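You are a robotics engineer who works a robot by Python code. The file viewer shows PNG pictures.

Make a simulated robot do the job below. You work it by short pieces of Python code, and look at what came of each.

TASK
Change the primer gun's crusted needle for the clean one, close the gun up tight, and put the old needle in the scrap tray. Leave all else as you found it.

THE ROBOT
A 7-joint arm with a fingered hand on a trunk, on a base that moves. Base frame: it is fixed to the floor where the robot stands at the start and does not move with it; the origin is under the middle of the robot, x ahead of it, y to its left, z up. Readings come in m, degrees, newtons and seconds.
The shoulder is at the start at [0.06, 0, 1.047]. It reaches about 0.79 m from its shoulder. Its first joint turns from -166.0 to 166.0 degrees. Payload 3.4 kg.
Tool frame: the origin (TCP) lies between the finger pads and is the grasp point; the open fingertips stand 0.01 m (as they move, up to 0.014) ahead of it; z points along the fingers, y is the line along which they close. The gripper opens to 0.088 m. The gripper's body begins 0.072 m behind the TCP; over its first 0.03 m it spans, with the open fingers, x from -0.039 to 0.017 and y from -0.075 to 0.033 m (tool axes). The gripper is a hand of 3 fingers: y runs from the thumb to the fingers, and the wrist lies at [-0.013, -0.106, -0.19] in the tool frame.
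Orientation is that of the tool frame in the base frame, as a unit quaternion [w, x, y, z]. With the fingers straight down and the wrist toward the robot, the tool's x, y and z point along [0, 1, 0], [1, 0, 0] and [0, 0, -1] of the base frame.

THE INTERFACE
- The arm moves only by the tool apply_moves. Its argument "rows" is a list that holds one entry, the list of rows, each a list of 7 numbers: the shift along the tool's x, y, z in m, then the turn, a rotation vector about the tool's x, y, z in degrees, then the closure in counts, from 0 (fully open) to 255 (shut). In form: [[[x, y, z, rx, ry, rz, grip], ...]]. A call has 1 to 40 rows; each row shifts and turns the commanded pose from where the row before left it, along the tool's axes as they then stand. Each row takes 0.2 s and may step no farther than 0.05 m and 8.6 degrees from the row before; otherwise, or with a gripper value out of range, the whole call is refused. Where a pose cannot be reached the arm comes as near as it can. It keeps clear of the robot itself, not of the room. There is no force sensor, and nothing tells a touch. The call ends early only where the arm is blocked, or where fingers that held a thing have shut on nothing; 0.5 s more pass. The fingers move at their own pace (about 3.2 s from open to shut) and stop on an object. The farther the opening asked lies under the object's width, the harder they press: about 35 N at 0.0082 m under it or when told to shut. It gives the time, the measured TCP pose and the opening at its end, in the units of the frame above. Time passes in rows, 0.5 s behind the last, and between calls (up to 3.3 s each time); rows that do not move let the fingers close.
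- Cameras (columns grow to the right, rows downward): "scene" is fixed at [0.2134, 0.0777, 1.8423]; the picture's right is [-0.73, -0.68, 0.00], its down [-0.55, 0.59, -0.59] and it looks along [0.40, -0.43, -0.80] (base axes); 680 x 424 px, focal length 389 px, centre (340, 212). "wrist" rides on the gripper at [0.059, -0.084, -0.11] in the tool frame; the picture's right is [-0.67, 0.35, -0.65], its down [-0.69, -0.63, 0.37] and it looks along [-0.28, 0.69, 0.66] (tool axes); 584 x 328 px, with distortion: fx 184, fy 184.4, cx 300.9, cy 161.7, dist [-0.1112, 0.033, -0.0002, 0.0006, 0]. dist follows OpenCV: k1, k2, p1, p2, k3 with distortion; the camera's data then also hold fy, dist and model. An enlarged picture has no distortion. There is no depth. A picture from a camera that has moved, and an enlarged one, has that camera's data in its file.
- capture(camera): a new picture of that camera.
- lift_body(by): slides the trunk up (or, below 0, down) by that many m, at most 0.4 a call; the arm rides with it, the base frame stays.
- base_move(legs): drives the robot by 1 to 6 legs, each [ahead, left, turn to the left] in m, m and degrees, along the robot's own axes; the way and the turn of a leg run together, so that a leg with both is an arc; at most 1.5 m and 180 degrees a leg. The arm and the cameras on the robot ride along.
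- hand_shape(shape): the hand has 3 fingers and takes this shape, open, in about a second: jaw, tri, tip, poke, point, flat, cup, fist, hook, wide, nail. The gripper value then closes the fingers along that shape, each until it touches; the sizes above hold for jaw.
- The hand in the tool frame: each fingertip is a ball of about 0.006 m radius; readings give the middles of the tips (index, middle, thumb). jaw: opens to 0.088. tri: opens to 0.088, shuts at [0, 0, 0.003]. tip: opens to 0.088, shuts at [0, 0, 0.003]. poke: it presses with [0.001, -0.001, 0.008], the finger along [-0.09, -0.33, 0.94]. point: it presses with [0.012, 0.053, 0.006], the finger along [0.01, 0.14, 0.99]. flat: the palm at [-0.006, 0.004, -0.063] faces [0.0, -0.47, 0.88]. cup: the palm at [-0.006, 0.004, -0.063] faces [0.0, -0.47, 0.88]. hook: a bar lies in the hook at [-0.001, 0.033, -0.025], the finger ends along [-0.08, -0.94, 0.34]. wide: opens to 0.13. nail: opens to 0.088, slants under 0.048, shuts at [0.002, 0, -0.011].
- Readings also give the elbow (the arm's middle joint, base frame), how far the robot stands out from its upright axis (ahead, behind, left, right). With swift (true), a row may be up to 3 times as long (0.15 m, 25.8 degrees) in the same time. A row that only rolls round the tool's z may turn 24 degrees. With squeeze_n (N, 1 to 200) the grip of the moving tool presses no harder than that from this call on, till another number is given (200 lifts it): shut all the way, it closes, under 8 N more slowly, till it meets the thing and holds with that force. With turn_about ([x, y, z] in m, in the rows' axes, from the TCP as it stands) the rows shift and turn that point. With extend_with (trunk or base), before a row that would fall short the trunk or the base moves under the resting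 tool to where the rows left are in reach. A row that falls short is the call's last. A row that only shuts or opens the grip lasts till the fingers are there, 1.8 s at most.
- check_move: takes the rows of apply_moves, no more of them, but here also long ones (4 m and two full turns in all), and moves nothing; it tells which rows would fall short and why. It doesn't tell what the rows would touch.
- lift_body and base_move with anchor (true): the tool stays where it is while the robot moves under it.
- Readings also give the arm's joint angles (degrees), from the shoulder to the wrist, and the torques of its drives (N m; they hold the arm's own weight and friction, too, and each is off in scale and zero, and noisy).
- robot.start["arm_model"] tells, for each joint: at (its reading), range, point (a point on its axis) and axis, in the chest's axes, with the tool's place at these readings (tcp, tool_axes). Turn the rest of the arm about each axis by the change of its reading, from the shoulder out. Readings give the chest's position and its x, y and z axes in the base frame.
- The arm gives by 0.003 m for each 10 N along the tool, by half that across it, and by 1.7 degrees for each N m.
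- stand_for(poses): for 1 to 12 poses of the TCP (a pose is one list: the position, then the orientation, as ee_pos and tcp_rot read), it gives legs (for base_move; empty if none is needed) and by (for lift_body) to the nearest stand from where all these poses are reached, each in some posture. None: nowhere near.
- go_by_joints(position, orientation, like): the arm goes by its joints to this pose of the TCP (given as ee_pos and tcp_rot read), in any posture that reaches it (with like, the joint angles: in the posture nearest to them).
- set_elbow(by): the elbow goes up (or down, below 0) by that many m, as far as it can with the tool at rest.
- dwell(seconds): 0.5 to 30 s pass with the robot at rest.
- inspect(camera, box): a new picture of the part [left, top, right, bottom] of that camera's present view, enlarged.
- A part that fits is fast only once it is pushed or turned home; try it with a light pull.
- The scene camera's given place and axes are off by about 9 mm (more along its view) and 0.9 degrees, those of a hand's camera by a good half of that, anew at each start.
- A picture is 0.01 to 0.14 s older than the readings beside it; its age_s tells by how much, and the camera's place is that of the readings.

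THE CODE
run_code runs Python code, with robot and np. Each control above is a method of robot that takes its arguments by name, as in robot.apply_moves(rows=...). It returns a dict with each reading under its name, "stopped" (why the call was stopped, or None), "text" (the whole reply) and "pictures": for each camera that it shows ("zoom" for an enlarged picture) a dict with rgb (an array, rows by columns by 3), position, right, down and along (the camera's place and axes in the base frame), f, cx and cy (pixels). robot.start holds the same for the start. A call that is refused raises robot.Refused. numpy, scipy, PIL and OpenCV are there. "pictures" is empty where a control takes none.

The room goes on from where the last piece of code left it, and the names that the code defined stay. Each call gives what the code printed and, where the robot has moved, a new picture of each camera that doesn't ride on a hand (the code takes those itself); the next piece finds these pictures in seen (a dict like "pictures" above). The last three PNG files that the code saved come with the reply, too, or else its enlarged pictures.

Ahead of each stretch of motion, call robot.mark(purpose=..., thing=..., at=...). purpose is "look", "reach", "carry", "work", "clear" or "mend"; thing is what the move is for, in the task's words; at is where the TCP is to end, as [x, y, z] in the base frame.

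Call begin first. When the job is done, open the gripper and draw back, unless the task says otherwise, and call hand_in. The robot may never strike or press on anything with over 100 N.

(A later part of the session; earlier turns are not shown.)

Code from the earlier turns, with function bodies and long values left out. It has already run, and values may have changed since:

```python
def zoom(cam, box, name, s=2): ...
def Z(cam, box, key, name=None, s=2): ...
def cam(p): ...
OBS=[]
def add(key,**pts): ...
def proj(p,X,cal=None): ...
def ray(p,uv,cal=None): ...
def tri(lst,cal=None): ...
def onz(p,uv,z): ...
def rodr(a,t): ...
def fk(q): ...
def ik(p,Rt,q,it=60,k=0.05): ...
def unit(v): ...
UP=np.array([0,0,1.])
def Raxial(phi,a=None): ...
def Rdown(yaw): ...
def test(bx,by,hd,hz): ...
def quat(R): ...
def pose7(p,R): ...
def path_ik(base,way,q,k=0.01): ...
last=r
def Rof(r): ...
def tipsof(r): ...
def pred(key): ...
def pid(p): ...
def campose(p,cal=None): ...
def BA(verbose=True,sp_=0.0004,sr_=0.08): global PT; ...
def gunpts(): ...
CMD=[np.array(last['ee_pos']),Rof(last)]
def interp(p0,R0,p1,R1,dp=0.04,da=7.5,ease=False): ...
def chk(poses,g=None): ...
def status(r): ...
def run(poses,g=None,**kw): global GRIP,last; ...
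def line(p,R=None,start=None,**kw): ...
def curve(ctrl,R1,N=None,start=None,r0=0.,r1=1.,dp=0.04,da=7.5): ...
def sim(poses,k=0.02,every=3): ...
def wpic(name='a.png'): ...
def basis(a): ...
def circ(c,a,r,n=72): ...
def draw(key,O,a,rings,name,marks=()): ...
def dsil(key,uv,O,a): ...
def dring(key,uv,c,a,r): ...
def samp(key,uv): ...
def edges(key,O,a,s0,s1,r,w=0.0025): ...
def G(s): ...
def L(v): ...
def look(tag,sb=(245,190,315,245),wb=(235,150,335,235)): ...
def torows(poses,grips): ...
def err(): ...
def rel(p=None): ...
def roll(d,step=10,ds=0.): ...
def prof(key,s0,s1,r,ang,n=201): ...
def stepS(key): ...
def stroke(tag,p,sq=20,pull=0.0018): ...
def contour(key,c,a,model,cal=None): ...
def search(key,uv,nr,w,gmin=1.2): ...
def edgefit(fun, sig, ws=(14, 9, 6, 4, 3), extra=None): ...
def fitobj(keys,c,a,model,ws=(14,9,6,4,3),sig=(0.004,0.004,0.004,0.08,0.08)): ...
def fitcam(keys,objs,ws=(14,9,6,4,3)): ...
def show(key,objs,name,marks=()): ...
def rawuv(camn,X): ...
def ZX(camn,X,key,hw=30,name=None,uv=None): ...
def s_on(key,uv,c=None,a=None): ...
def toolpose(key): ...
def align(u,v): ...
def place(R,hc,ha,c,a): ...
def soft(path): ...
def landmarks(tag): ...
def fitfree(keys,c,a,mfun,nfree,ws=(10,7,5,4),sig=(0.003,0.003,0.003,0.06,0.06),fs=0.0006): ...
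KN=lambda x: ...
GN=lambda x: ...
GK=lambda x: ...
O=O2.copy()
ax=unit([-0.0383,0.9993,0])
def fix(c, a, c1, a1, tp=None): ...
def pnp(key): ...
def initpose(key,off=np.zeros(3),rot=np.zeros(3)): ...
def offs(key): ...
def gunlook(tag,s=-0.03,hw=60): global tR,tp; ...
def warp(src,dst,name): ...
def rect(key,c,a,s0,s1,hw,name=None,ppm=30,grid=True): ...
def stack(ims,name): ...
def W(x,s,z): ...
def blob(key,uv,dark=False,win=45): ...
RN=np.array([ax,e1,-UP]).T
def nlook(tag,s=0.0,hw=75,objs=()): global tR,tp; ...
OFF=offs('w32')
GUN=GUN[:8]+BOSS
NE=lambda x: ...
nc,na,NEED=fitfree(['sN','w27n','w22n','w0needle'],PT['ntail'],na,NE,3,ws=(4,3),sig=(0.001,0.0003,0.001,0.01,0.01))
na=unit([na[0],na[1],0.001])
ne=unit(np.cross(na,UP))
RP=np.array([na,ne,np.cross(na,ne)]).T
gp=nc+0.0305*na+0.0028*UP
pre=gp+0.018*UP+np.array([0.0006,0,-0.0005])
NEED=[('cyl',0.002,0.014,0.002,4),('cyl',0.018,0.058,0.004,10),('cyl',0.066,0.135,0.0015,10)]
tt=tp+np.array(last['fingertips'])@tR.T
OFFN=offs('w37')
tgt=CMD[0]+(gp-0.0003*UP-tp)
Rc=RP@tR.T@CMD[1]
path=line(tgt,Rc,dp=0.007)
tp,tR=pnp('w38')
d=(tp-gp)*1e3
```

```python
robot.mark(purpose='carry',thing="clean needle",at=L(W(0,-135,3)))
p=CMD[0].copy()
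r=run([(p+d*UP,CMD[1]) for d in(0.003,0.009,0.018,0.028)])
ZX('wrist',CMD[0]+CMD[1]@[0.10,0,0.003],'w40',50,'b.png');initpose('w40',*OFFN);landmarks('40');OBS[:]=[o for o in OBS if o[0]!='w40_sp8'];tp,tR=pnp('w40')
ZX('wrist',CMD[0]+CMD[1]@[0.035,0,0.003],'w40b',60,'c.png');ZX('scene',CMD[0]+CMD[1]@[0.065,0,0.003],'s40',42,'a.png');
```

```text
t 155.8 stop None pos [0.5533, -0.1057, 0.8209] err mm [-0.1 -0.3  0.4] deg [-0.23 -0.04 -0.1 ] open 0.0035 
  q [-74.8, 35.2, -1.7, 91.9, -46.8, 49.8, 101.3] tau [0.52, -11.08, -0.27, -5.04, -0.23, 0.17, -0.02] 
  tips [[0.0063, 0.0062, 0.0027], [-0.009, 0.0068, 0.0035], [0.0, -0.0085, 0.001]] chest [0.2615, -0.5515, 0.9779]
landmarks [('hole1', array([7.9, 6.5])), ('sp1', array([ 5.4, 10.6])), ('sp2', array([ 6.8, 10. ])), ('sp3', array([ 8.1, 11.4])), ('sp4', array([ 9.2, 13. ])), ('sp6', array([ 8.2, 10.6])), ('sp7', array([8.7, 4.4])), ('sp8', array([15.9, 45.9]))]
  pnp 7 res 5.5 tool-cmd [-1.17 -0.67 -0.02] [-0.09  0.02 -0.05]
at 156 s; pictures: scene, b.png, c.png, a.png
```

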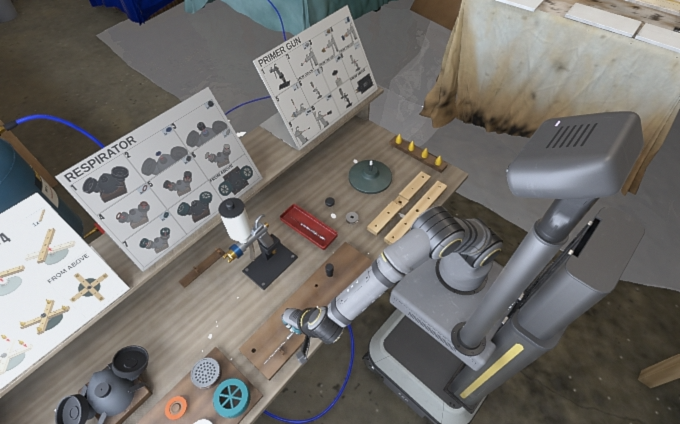

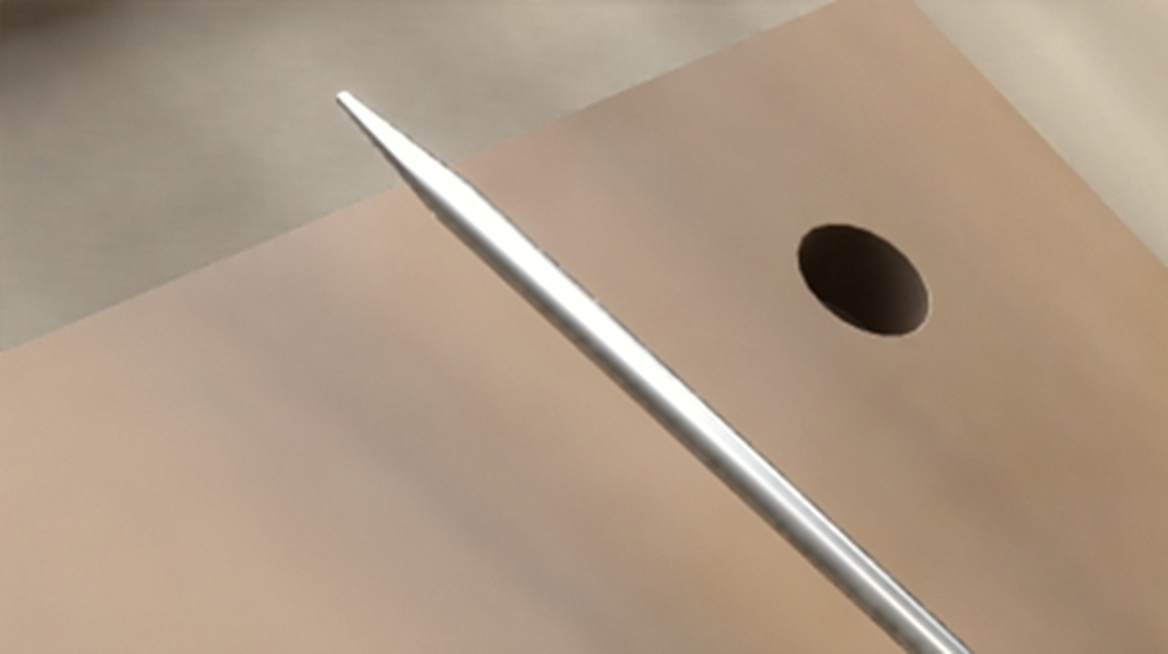

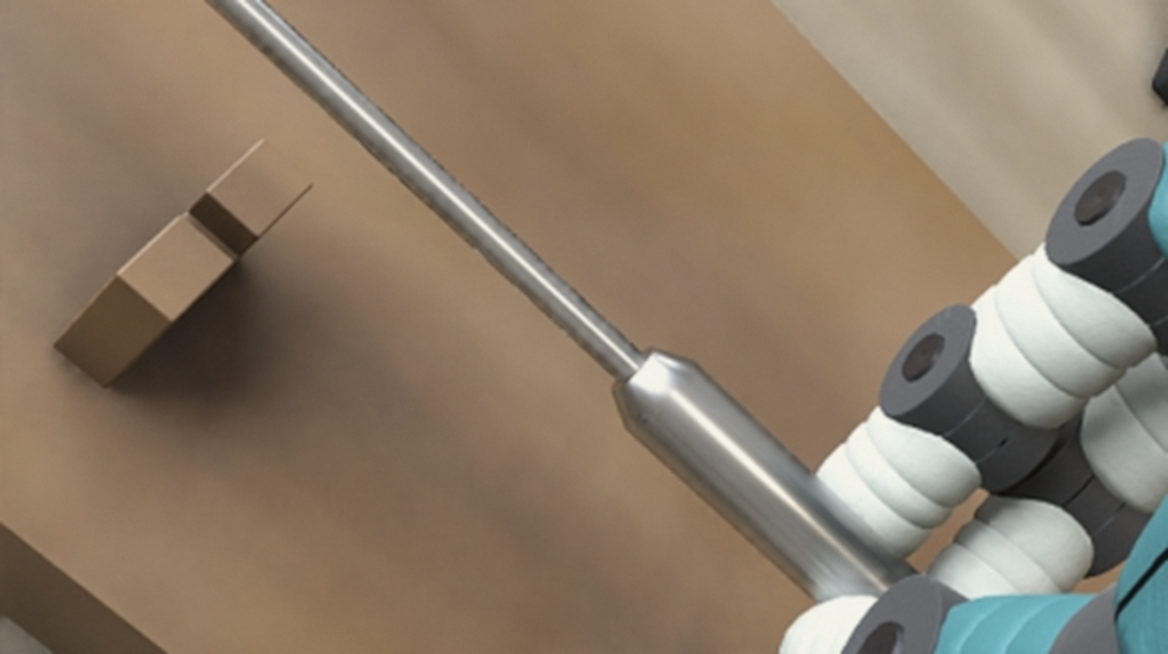

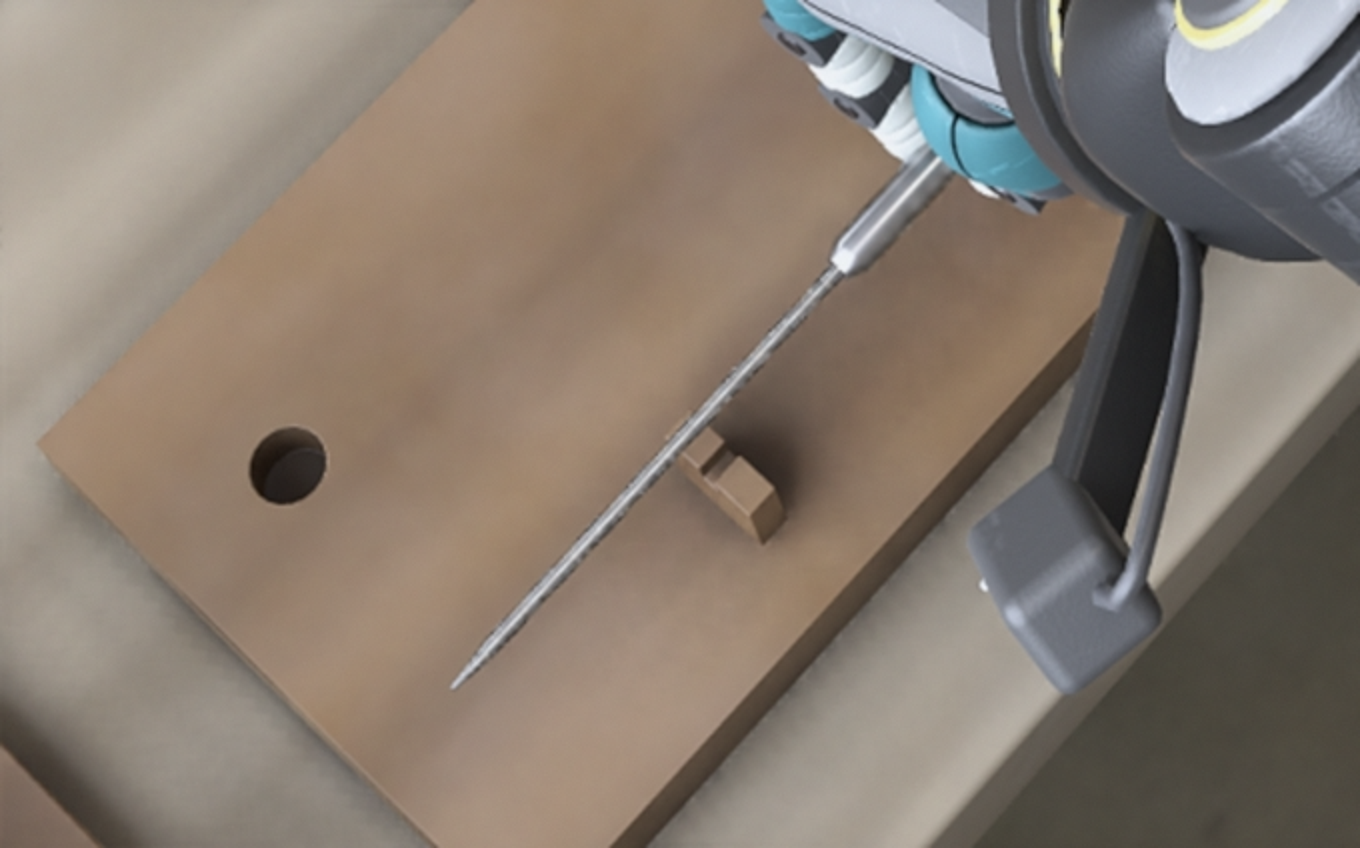

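```python
OBS[:]=[o for o in OBS if o[0]!='w40_sp7'];tp,tR=pnp('w40')
tipX,e=tri([('w40',(341,94)),('s40',(452,689))]);print('tip',tR.T@(tipX-tp),e)
shX,e=tri([('w40b',(632,369)),('s40',(837,271))]);print('shoulder',tR.T@(shX-tp),e,np.linalg.norm(tipX-shX))
ht=tR.T@(tipX-tp);hg=np.array([0,-0.0008,0.002]);ha=unit(ht-hg);print(ha)
pp,pR=place(RN,ht,ha,G(-0.019),ax);pp=pp-np.array([-0.001,0.0004,0])
path=soft(curve([CMD[0]+[0.0,-0.03,0.10],[0.57,-0.36,0.95],pp+[-0.12,-0.06,0.005],pp-0.03*ax,pp],pR,dp=0.035));print(len(path));chk(path);sim(path,every=3)
for p_,R_ in path: print((p_+R_@ht).round(3),end=' ')
```

```text
pnp 6 res 0.8 tool-cmd [-0.94 -0.71 -0.14] [-0.09  0.01 -0.01]
tip [ 0.1175 -0.001   0.0007] [np.float64(0.22), np.float64(0.22)]
shoulder [ 0.0318 -0.0013  0.0003] [np.float64(0.32), np.float64(0.32)] 0.08568228884526112
[ 0.9999 -0.0013 -0.0109]
15
every row is in reach
fingertips at the last pose, as now bent (base frame): [[0.79, -0.35, 0.96], [0.791, -0.365, 0.96], [0.774, -0.357, 0.961]]
0 [ 0.554 -0.122  0.85 ] [-74.  29.  -2.  96. -46.  51.  99.] 0.0 el [ 0.37 -0.4   1.19] wr [ 0.45 -0.14  1.04] cam [ 0.47 -0.07  0.96]
3 [ 0.568 -0.203  0.904] [-69.  10.  -3. 112. -45.  50.  92.] 0.0 el [ 0.35 -0.48  1.23] wr [ 0.46 -0.22  1.09] cam [ 0.48 -0.15  1.01]
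6 [ 0.601 -0.291  0.935] [-61.  -6.  -6. 124. -43.  46.  78.] 0.0 el [ 0.33 -0.55  1.24] wr [ 0.5  -0.31  1.13] cam [ 0.51 -0.24  1.05]
9 [ 0.665 -0.362  0.955] [-53.  -9. -16. 122. -37.  40.  58.] 0.0 el [ 0.33 -0.56  1.24] wr [ 0.56 -0.38  1.14] cam [ 0.58 -0.31  1.06]
12 [ 0.76  -0.377  0.963] [-47.   8. -23. 104. -19.  36.  35.] 0.0 el [ 0.38 -0.51  1.23] wr [ 0.65 -0.39  1.15] cam [ 0.67 -0.32  1.07]
14 [ 0.783 -0.357  0.962] [-46.  14. -22.  96. -15.  38.  33.] 0.0 el [ 0.4  -0.49  1.22] wr [ 0.68 -0.37  1.15] cam [ 0.7  -0.3   1.07]
[ 0.548 -0.004  0.849] [ 0.551 -0.029  0.872] [ 0.555 -0.057  0.889] [ 0.561 -0.086  0.903] [ 0.57  -0.115  0.915] [ 0.581 -0.145  0.926] [ 0.595 -0.174  0.935] [ 0.612 -0.2    0.942] [ 0.634 -0.225  0.949] [ 0.659 -0.244  0.954] [ 0.689 -0.258  0.958] [ 0.722 -0.264  0.96 ] [ 0.754 -0.26   0.961] [ 0.771 -0.245  0.96 ] [ 0.778 -0.239  0.96 ]
at 156 s; pictures: scene
```

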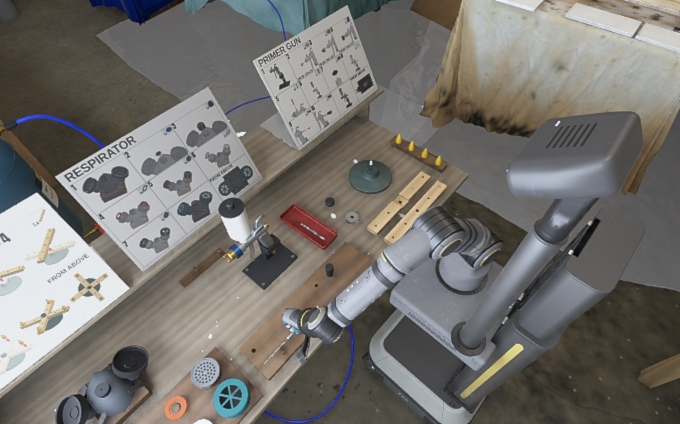

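```python
r=run(path)
OFF=offs('w34')
def inlook(tag,tipx=0.1175):
    global tp,tR
    ZX('wrist',G(-0.012),'w'+tag,55);initpose('w'+tag,*OFF);landmarks(tag);OBS[:]=[o for o in OBS if o[0] not in('w%s_sp8'%tag,)]
    fitcam(['w'+tag],[(O,ax,GUN)],ws=(12,8,6,4));tp,tR=toolpose('w'+tag);print('tool',rel(tp),offs('w'+tag))
    ZX('wrist',CMD[0]+CMD[1]@[0.035,0,0.003],'w%sb'%tag,60,'c.png');ZX('scene',(G(-0.01)+CMD[0])/2,'s'+tag,38,'a.png');show('w'+tag,[(O,ax,GUN)],'b.png')
inlook('41')
```

```text
t 159.3 stop None pos [0.7837, -0.3573, 0.965] err mm [ 0.2 -0.6  2.8] deg [0.05 0.26 0.31] open 0.0033 
  q [-51.1, 15.4, -28.6, 95.0, -11.1, 37.8, 29.8] tau [0.14, -8.59, -1.03, -5.28, -0.17, -0.46, 0.06] 
  tips [[0.0063, 0.0062, 0.0027], [-0.009, 0.0068, 0.0035], [0.0012, -0.0092, 0.0018]] chest [0.2618, -0.5519, 0.9773]
landmarks [('sp11', array([-4.6,  0.6])), ('sp6', array([  4.6, -10.7])), ('sp7', array([-4.1, -8.1]))]
  fit inliers 64 / 172 sd [0.0002 0.0003 0.0002 0.0009 0.001  0.0009]
  poff [-0.0018 -0.0006  0.0007 -0.0021  0.0026 -0.0014]
tool [   1.44 -136.78    2.53] (array([-0.0003,  0.0001,  0.0005]), array([-0.0006,  0.004 ,  0.0039]))
at 159 s; pictures: scene, c.png, a.png, b.png
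```

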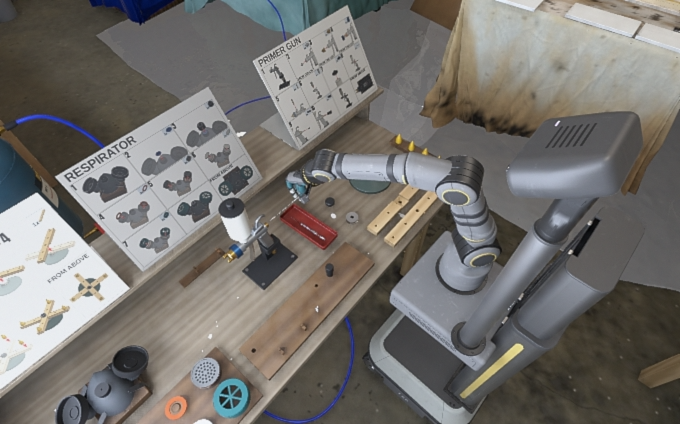

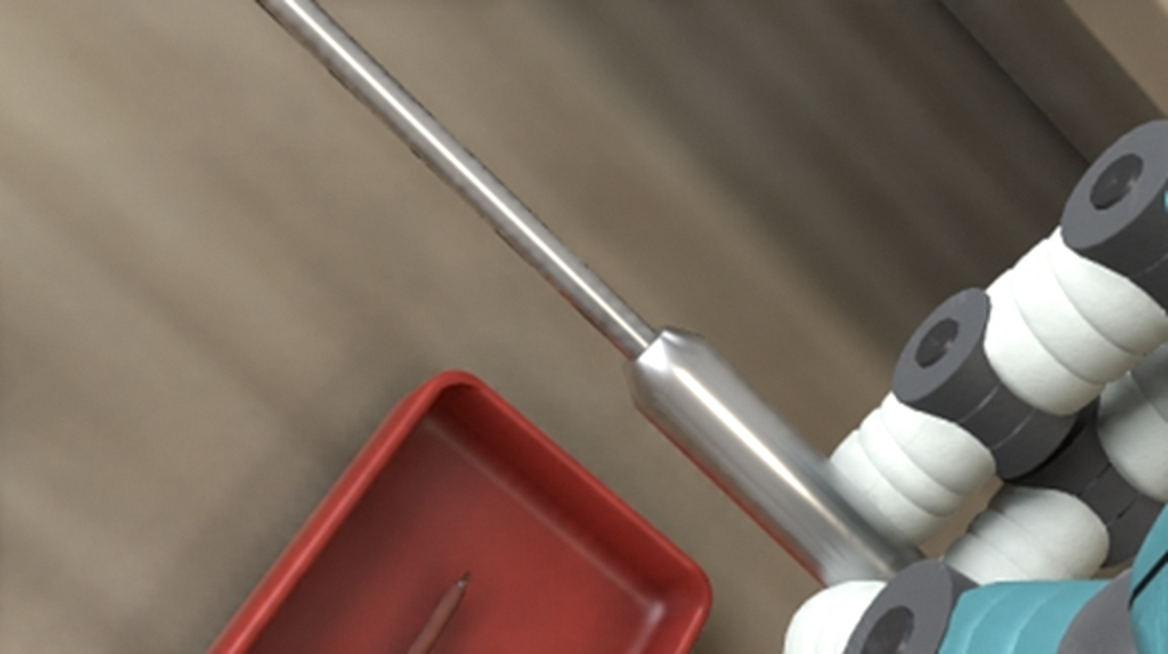

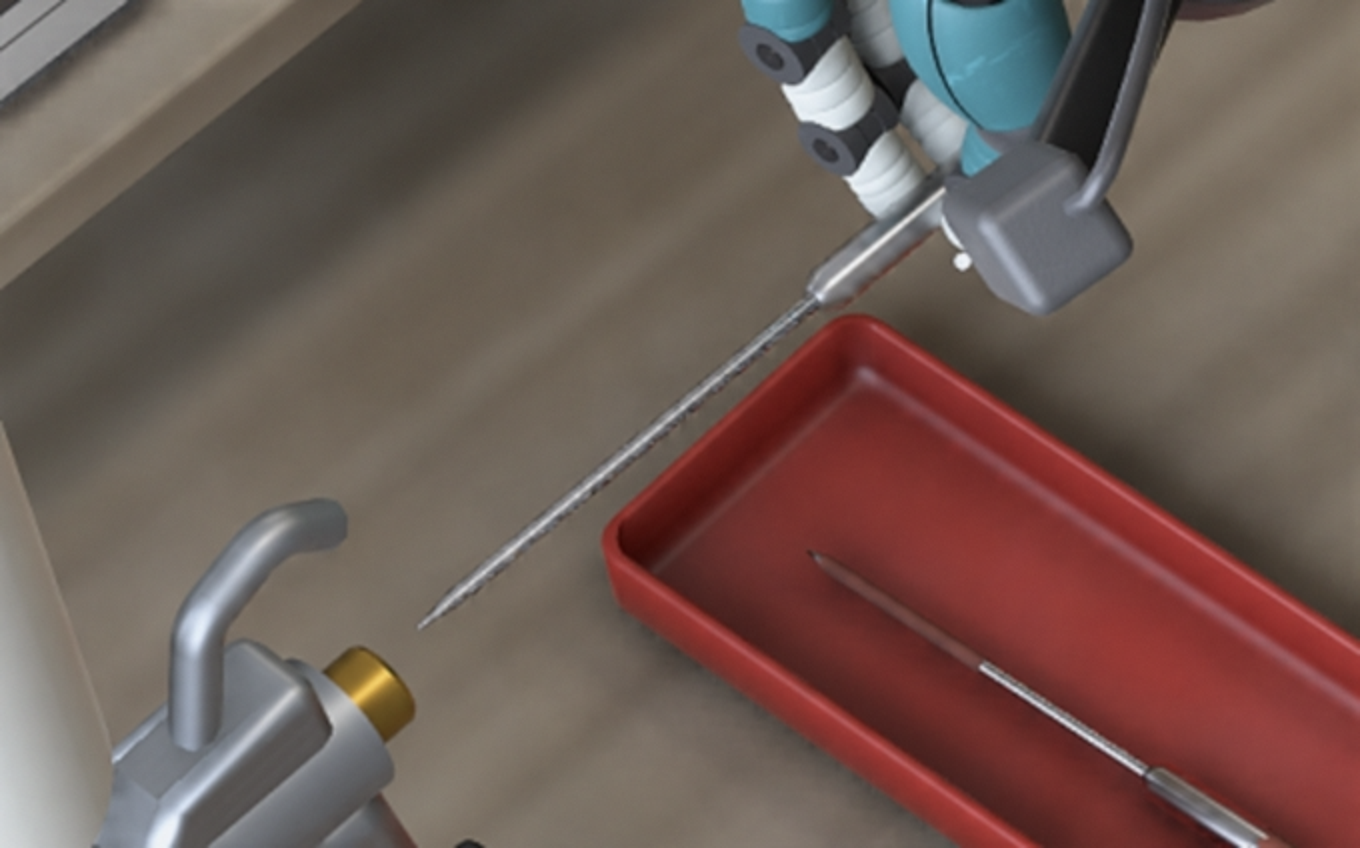

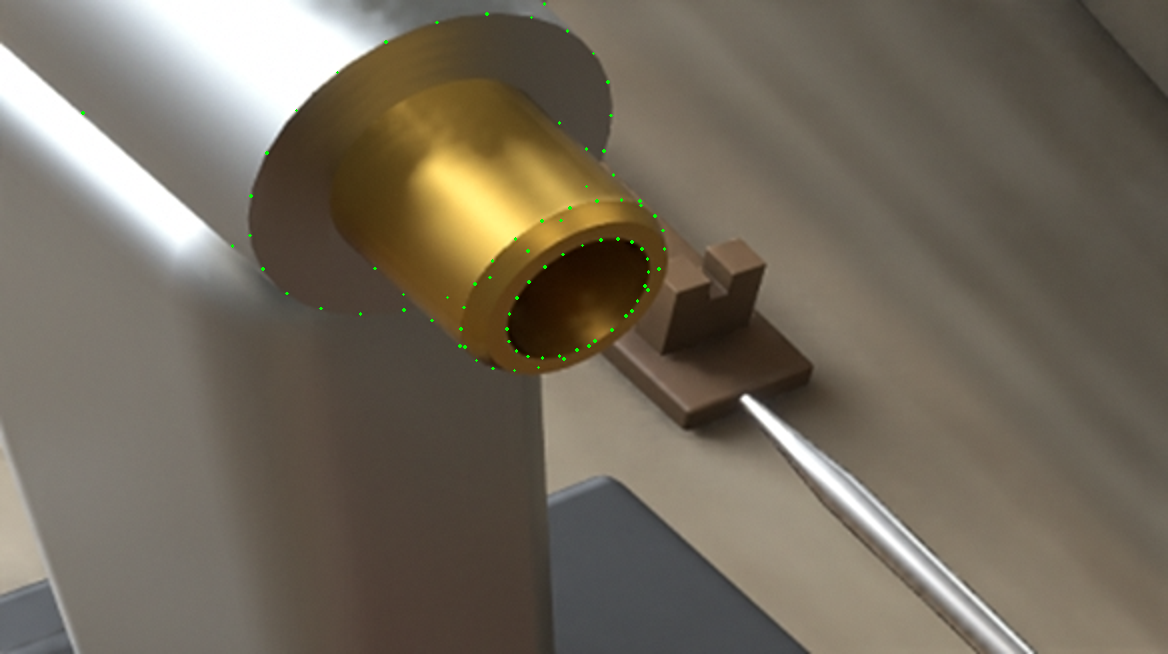

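```python
tipX,e=tri([('w41',(742,397)),('s41',(418.5,629))]);print('tip',rel(tipX),tR.T@(tipX-tp),e)
shX,e=tri([('w41b',(647,348)),('s41',(815,298))]);print('shoulder',rel(shX),tR.T@(shX-tp),e,np.linalg.norm(tipX-shX))
print('grasp',rel(tp+tR@[0,-0.001,0.0015]))
ZX('scene',G(-0.02),'s41z',16)
stack([rect('s41z',O,ax,0.004,-0.04,0.008),rect('w41',O,ax,0.004,-0.04,0.008)],'a.png')
stack([rect('s41',O,ax,-0.095,-0.139,0.008),rect('w41b',O,ax,-0.095,-0.139,0.008)],'b.png')
warp('w40b','w41b','c.png')
```

```text
tip [  2.85 -19.52   0.7 ] [0.1173 0.0017 0.0005] [np.float64(0.03), np.float64(0.03)]
shoulder [  -0.21 -104.95    3.46] [ 0.0318 -0.0016 -0.0013] [np.float64(0.1), np.float64(0.1)] 0.08553178918804549
grasp [   0.43 -136.8     1.04]
s41z up = [0.845 0.032 0.534]
w41 up = [0.798 0.031 0.602]
s41 up = [0.845 0.032 0.534]
w41b up = [0.798 0.031 0.602]
at 159 s; pictures: a.png, b.png, c.png
```

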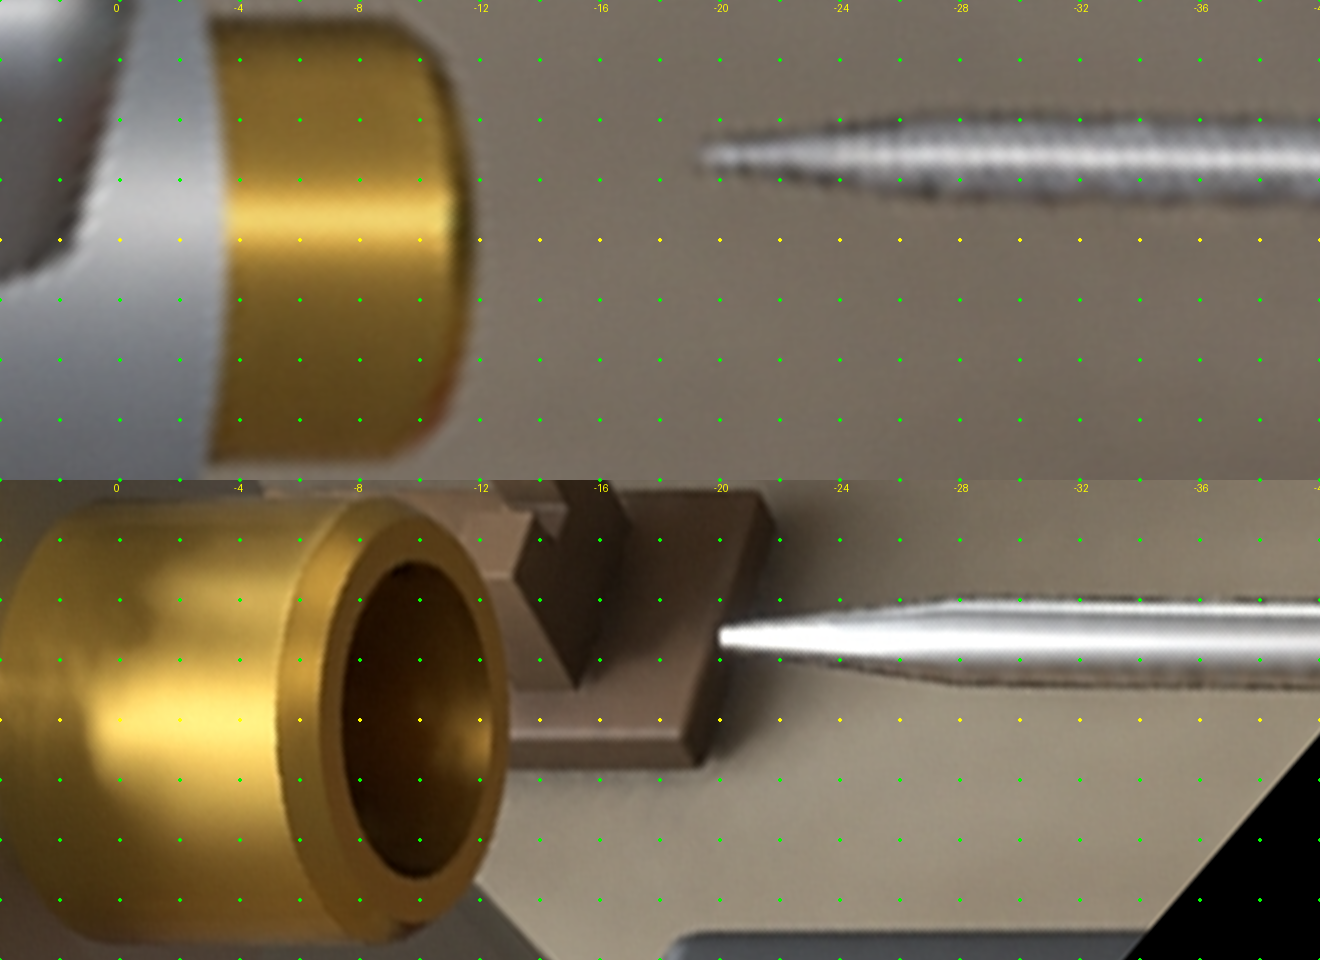

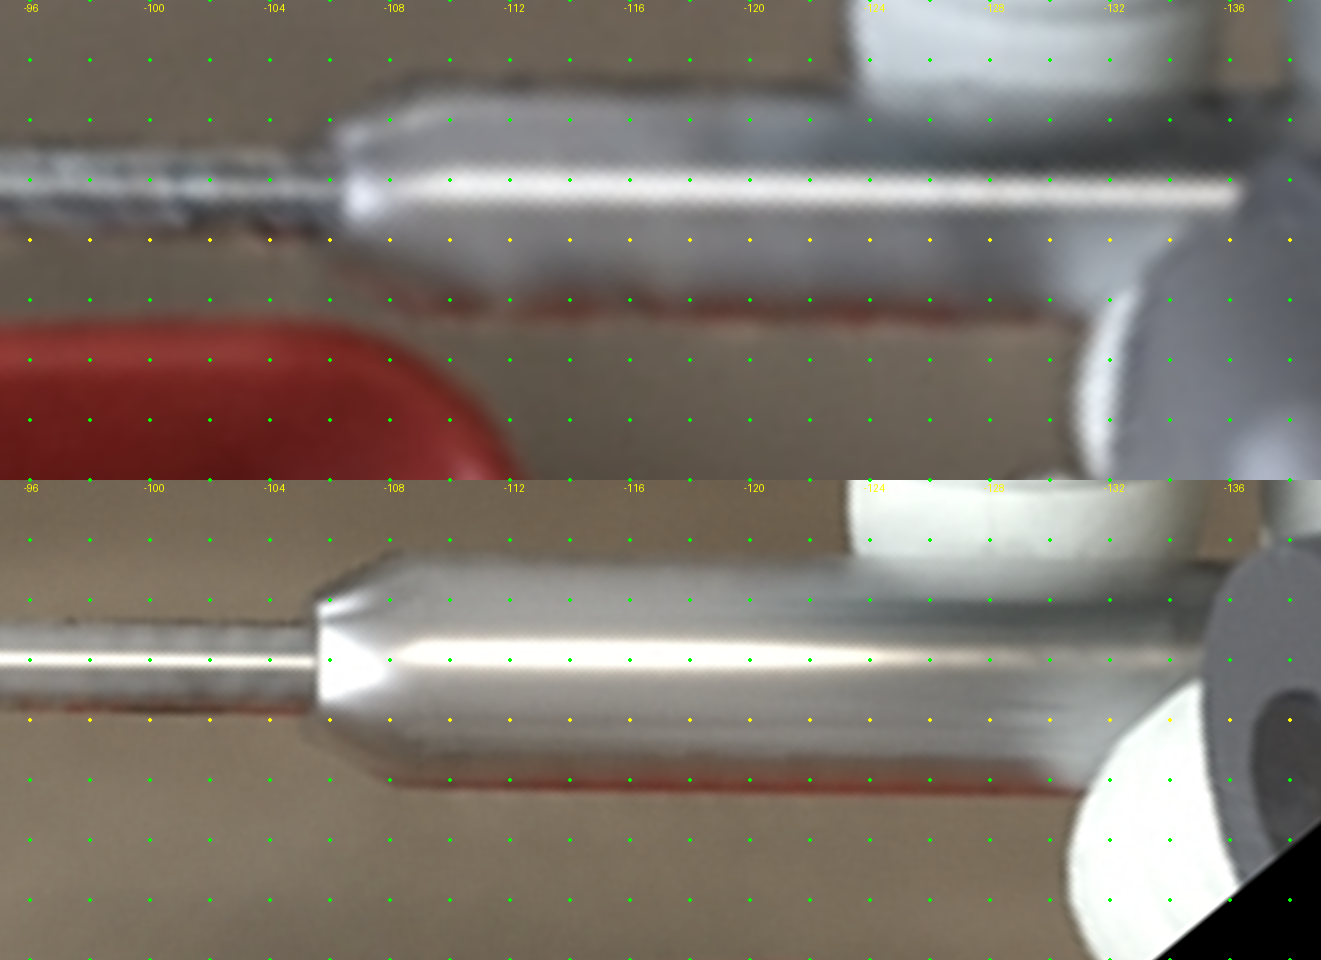

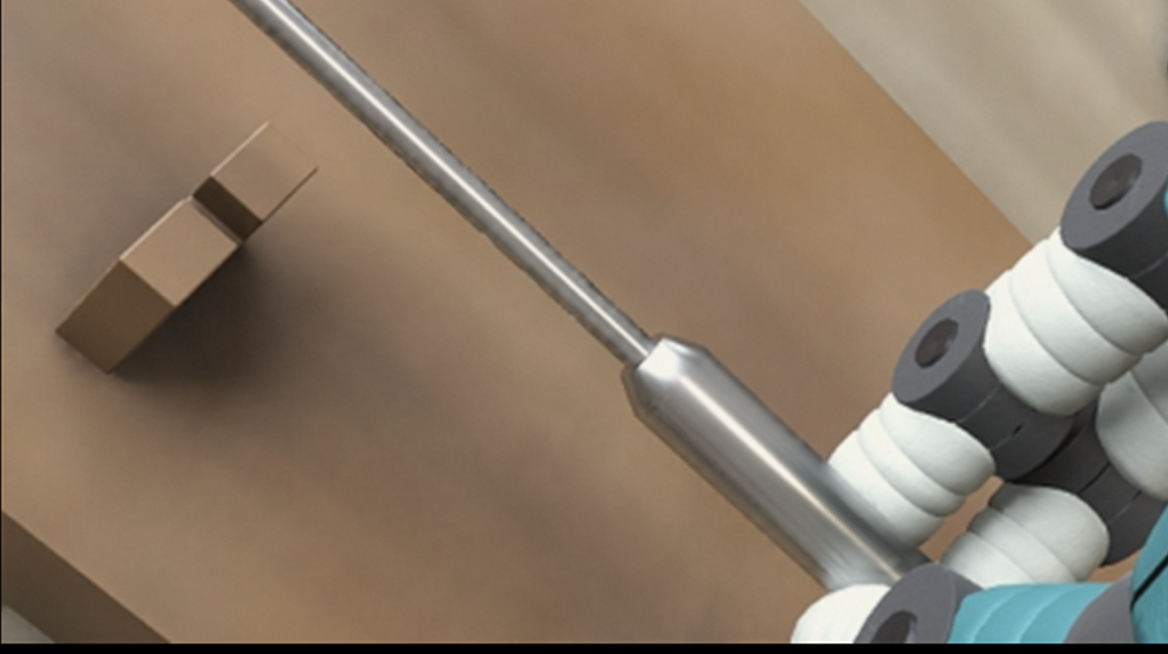

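```python
gX=W(0.4,-136.8,1.5);p1_,R1=fix(tipX,unit(tipX-gX),G(-0.0135),ax,tp)
robot.mark(purpose='work',thing="clean needle",at=L(W(1,-22,1)))
r=run(line(p1_,R1,dp=0.003));OFF=offs('w41')
inlook('42');ZX('scene',G(-0.02),'s42z',16)
stack([rect('s42z',O,ax,0.004,-0.04,0.008),rect('w42',O,ax,0.004,-0.04,0.008)],'a.png')
stack([rect('s42',O,ax,-0.09,-0.134,0.008),rect('w42b',O,ax,-0.09,-0.134,0.008)],'c.png')
```

```text
t 160.6 stop None pos [0.7829, -0.3515, 0.9626] err mm [ 0.  -0.8  1.9] deg [-0.08 -0.32 -0.08] open 0.0033 
  q [-51.3, 15.5, -28.2, 95.2, -11.2, 36.9, 29.9] tau [0.68, -7.91, -0.92, -5.45, -0.06, -0.45, 0.0] 
  tips [[0.0063, 0.0062, 0.0027], [-0.009, 0.0068, 0.0035], [0.0012, -0.0092, 0.0018]] chest [0.2619, -0.5519, 0.9773]
landmarks [('sp11', array([-4.6,  8. ])), ('sp6', array([-18.2,  24.1])), ('sp7', array([-8.8, 21.8]))]
  fit inliers 62 / 172 sd [0.0002 0.0003 0.0002 0.001  0.001  0.0009]
  poff [-0.0017 -0.0012 -0.0001 -0.0004 -0.0005 -0.0025]
tool [   1.42 -130.33    1.01] (array([0.    , 0.0006, 0.0005]), array([-0.0022, -0.0029,  0.0003]))
s42z up = [0.845 0.032 0.534]
w42 up = [0.787 0.03  0.617]
s42 up = [0.845 0.032 0.534]
w42b up = [0.787 0.03  0.617]
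at 161 s; pictures: scene, b.png, a.png, c.png
```

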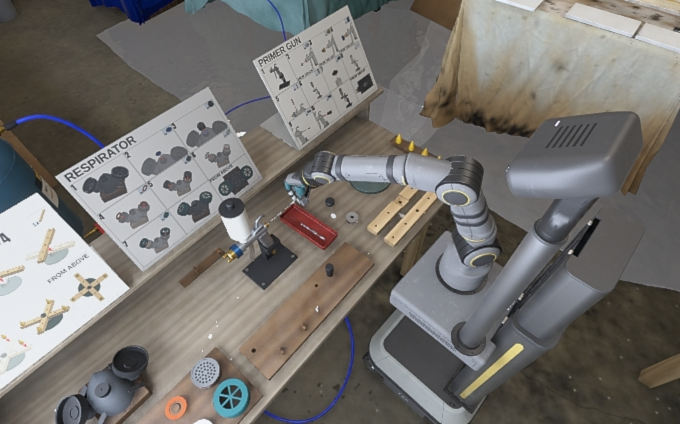

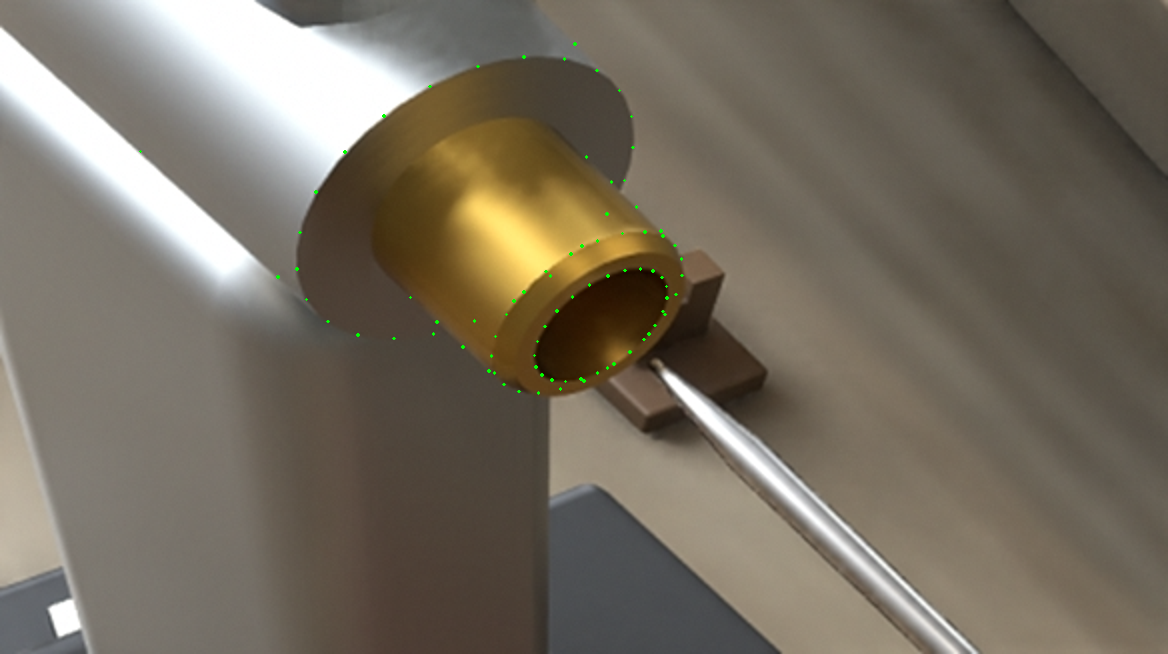

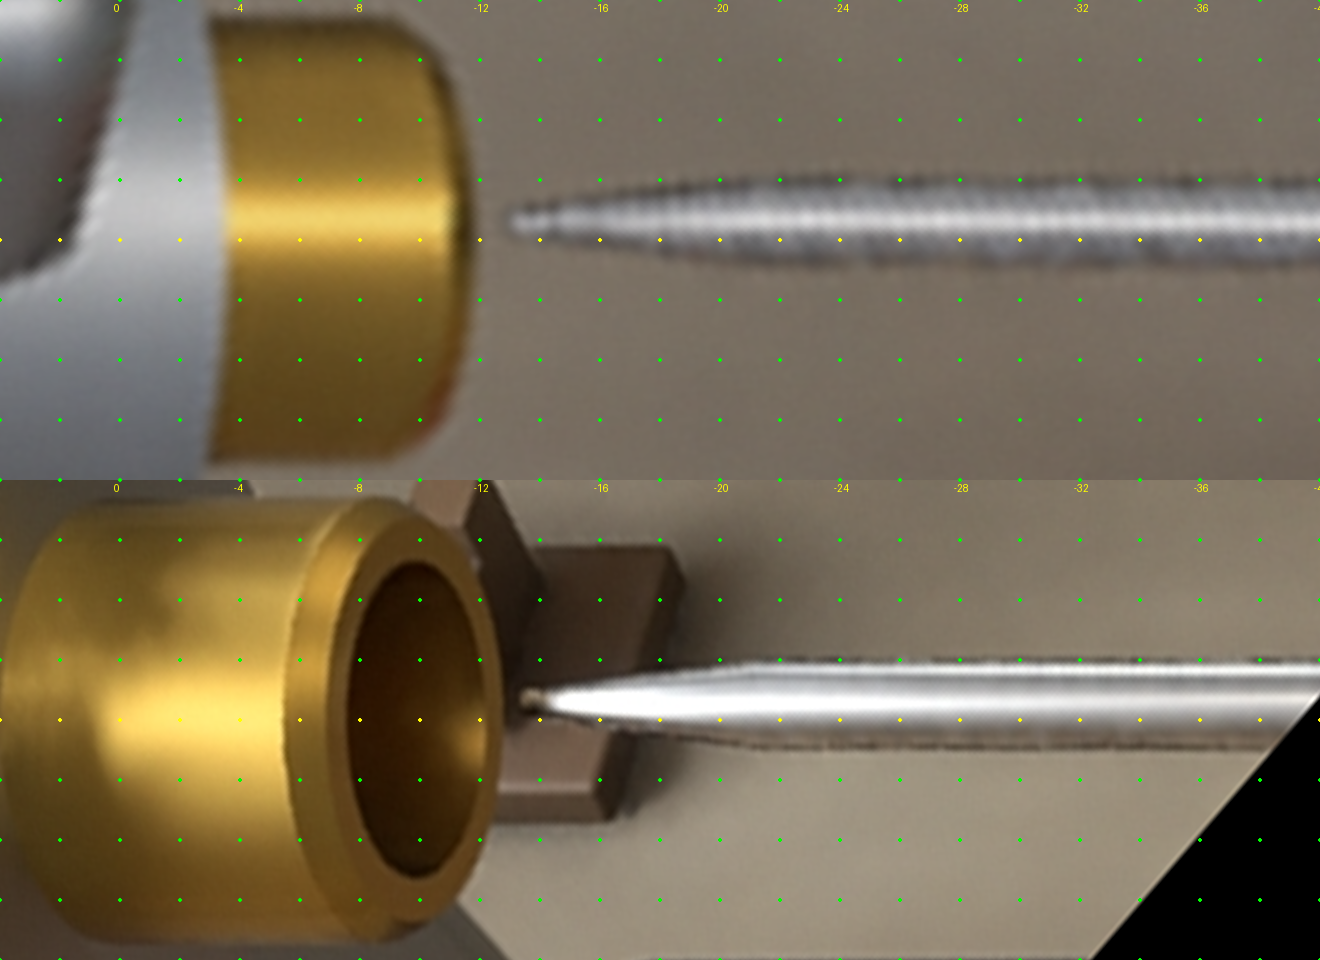

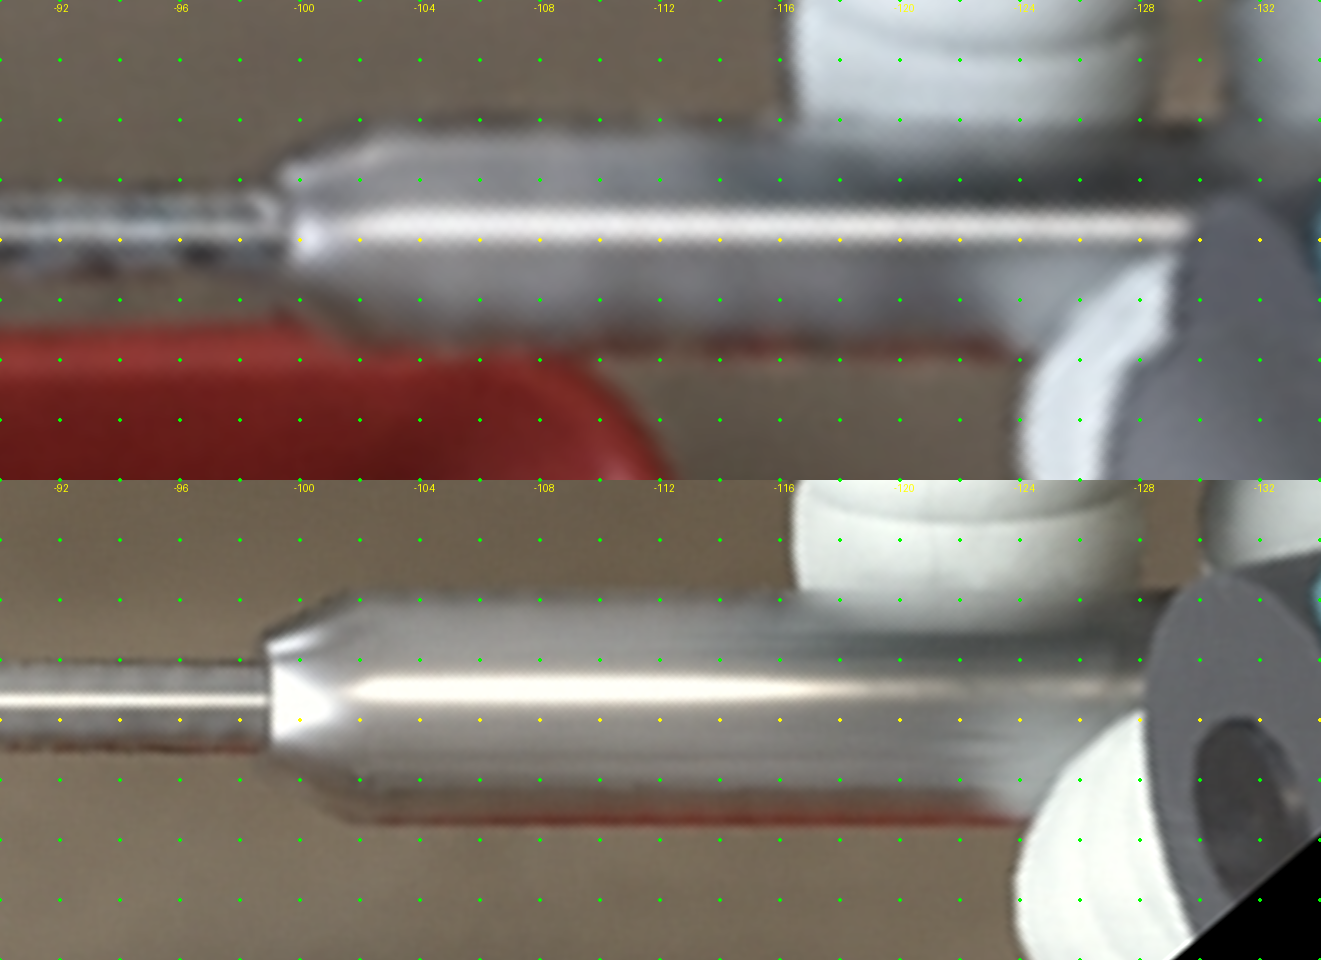

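```python
e1,e2=basis(ax);pin0=CMD[0]-0.0005*e1;Rin=CMD[1].copy();OFF=offs('w42')
r=run([(pin0+d*ax/1000,Rin) for d in(3,7,12,18,24,30,36,41,45)])
def inlook2(tag,s0,s1):
    global tp,tR
    ZX('wrist',G(-0.012),'w'+tag,70);initpose('w'+tag,*OFF);landmarks(tag);OBS[:]=[o for o in OBS if o[0] not in('w%s_sp8'%tag,)]
    fitcam(['w'+tag],[(O,ax,GUN)],ws=(14,8,6,4));tp,tR=toolpose('w'+tag);print('tool',rel(tp),offs('w'+tag))
    ZX('wrist',CMD[0]+CMD[1]@[0.03,0,0.003],'w%sb'%tag,80);ZX('scene',(G(-0.01)+CMD[0])/2,'s'+tag,38,'a.png');show('w'+tag,[(O,ax,GUN)],'b.png')
    ppm=int(1.3/abs(s1-s0));stack([rect('s'+tag,O,ax,s0,s1,0.008,ppm=ppm),rect('w'+tag,O,ax,s0,s1,0.008,ppm=ppm),rect('w%sb'%tag,O,ax,s0,s1,0.008,ppm=ppm)],'c.png')
inlook2('43',0,-0.09)
```

```text
t 162.8 stop None pos [0.7808, -0.3057, 0.9612] err mm [0.2 0.  0.5] deg [-0.25 -0.16  0.09] open 0.0032 
  q [-54.7, 20.1, -27.2, 89.5, -12.5, 39.9, 35.7] tau [0.44, -8.66, -1.17, -5.67, -0.1, -0.43, 0.06] 
  tips [[0.0063, 0.0062, 0.0027], [-0.0099, 0.0058, 0.0029], [0.002, -0.0086, 0.002]] chest [0.2619, -0.5518, 0.9773]
landmarks [('sp11', array([ 2.8, -8.6])), ('sp6', array([ 3.6, -8.5])), ('sp7', array([ 4.4, -7.9]))]
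  fit inliers 23 / 172 sd [0.0002 0.0003 0.0005 0.0014 0.0012 0.0011]
  poff [ 0.0001 -0.0014  0.     -0.0029  0.0013 -0.0022]
tool [  0.55 -85.24   0.81] (array([-0.0004,  0.0007,  0.0003]), array([-0.004 , -0.0013, -0.0015]))
s43 up = [0.845 0.032 0.534]
w43 up = [0.784 0.03  0.62 ]
w43b up = [0.784 0.03  0.62 ]
at 163 s; pictures: scene, a.png, b.png, c.png
```

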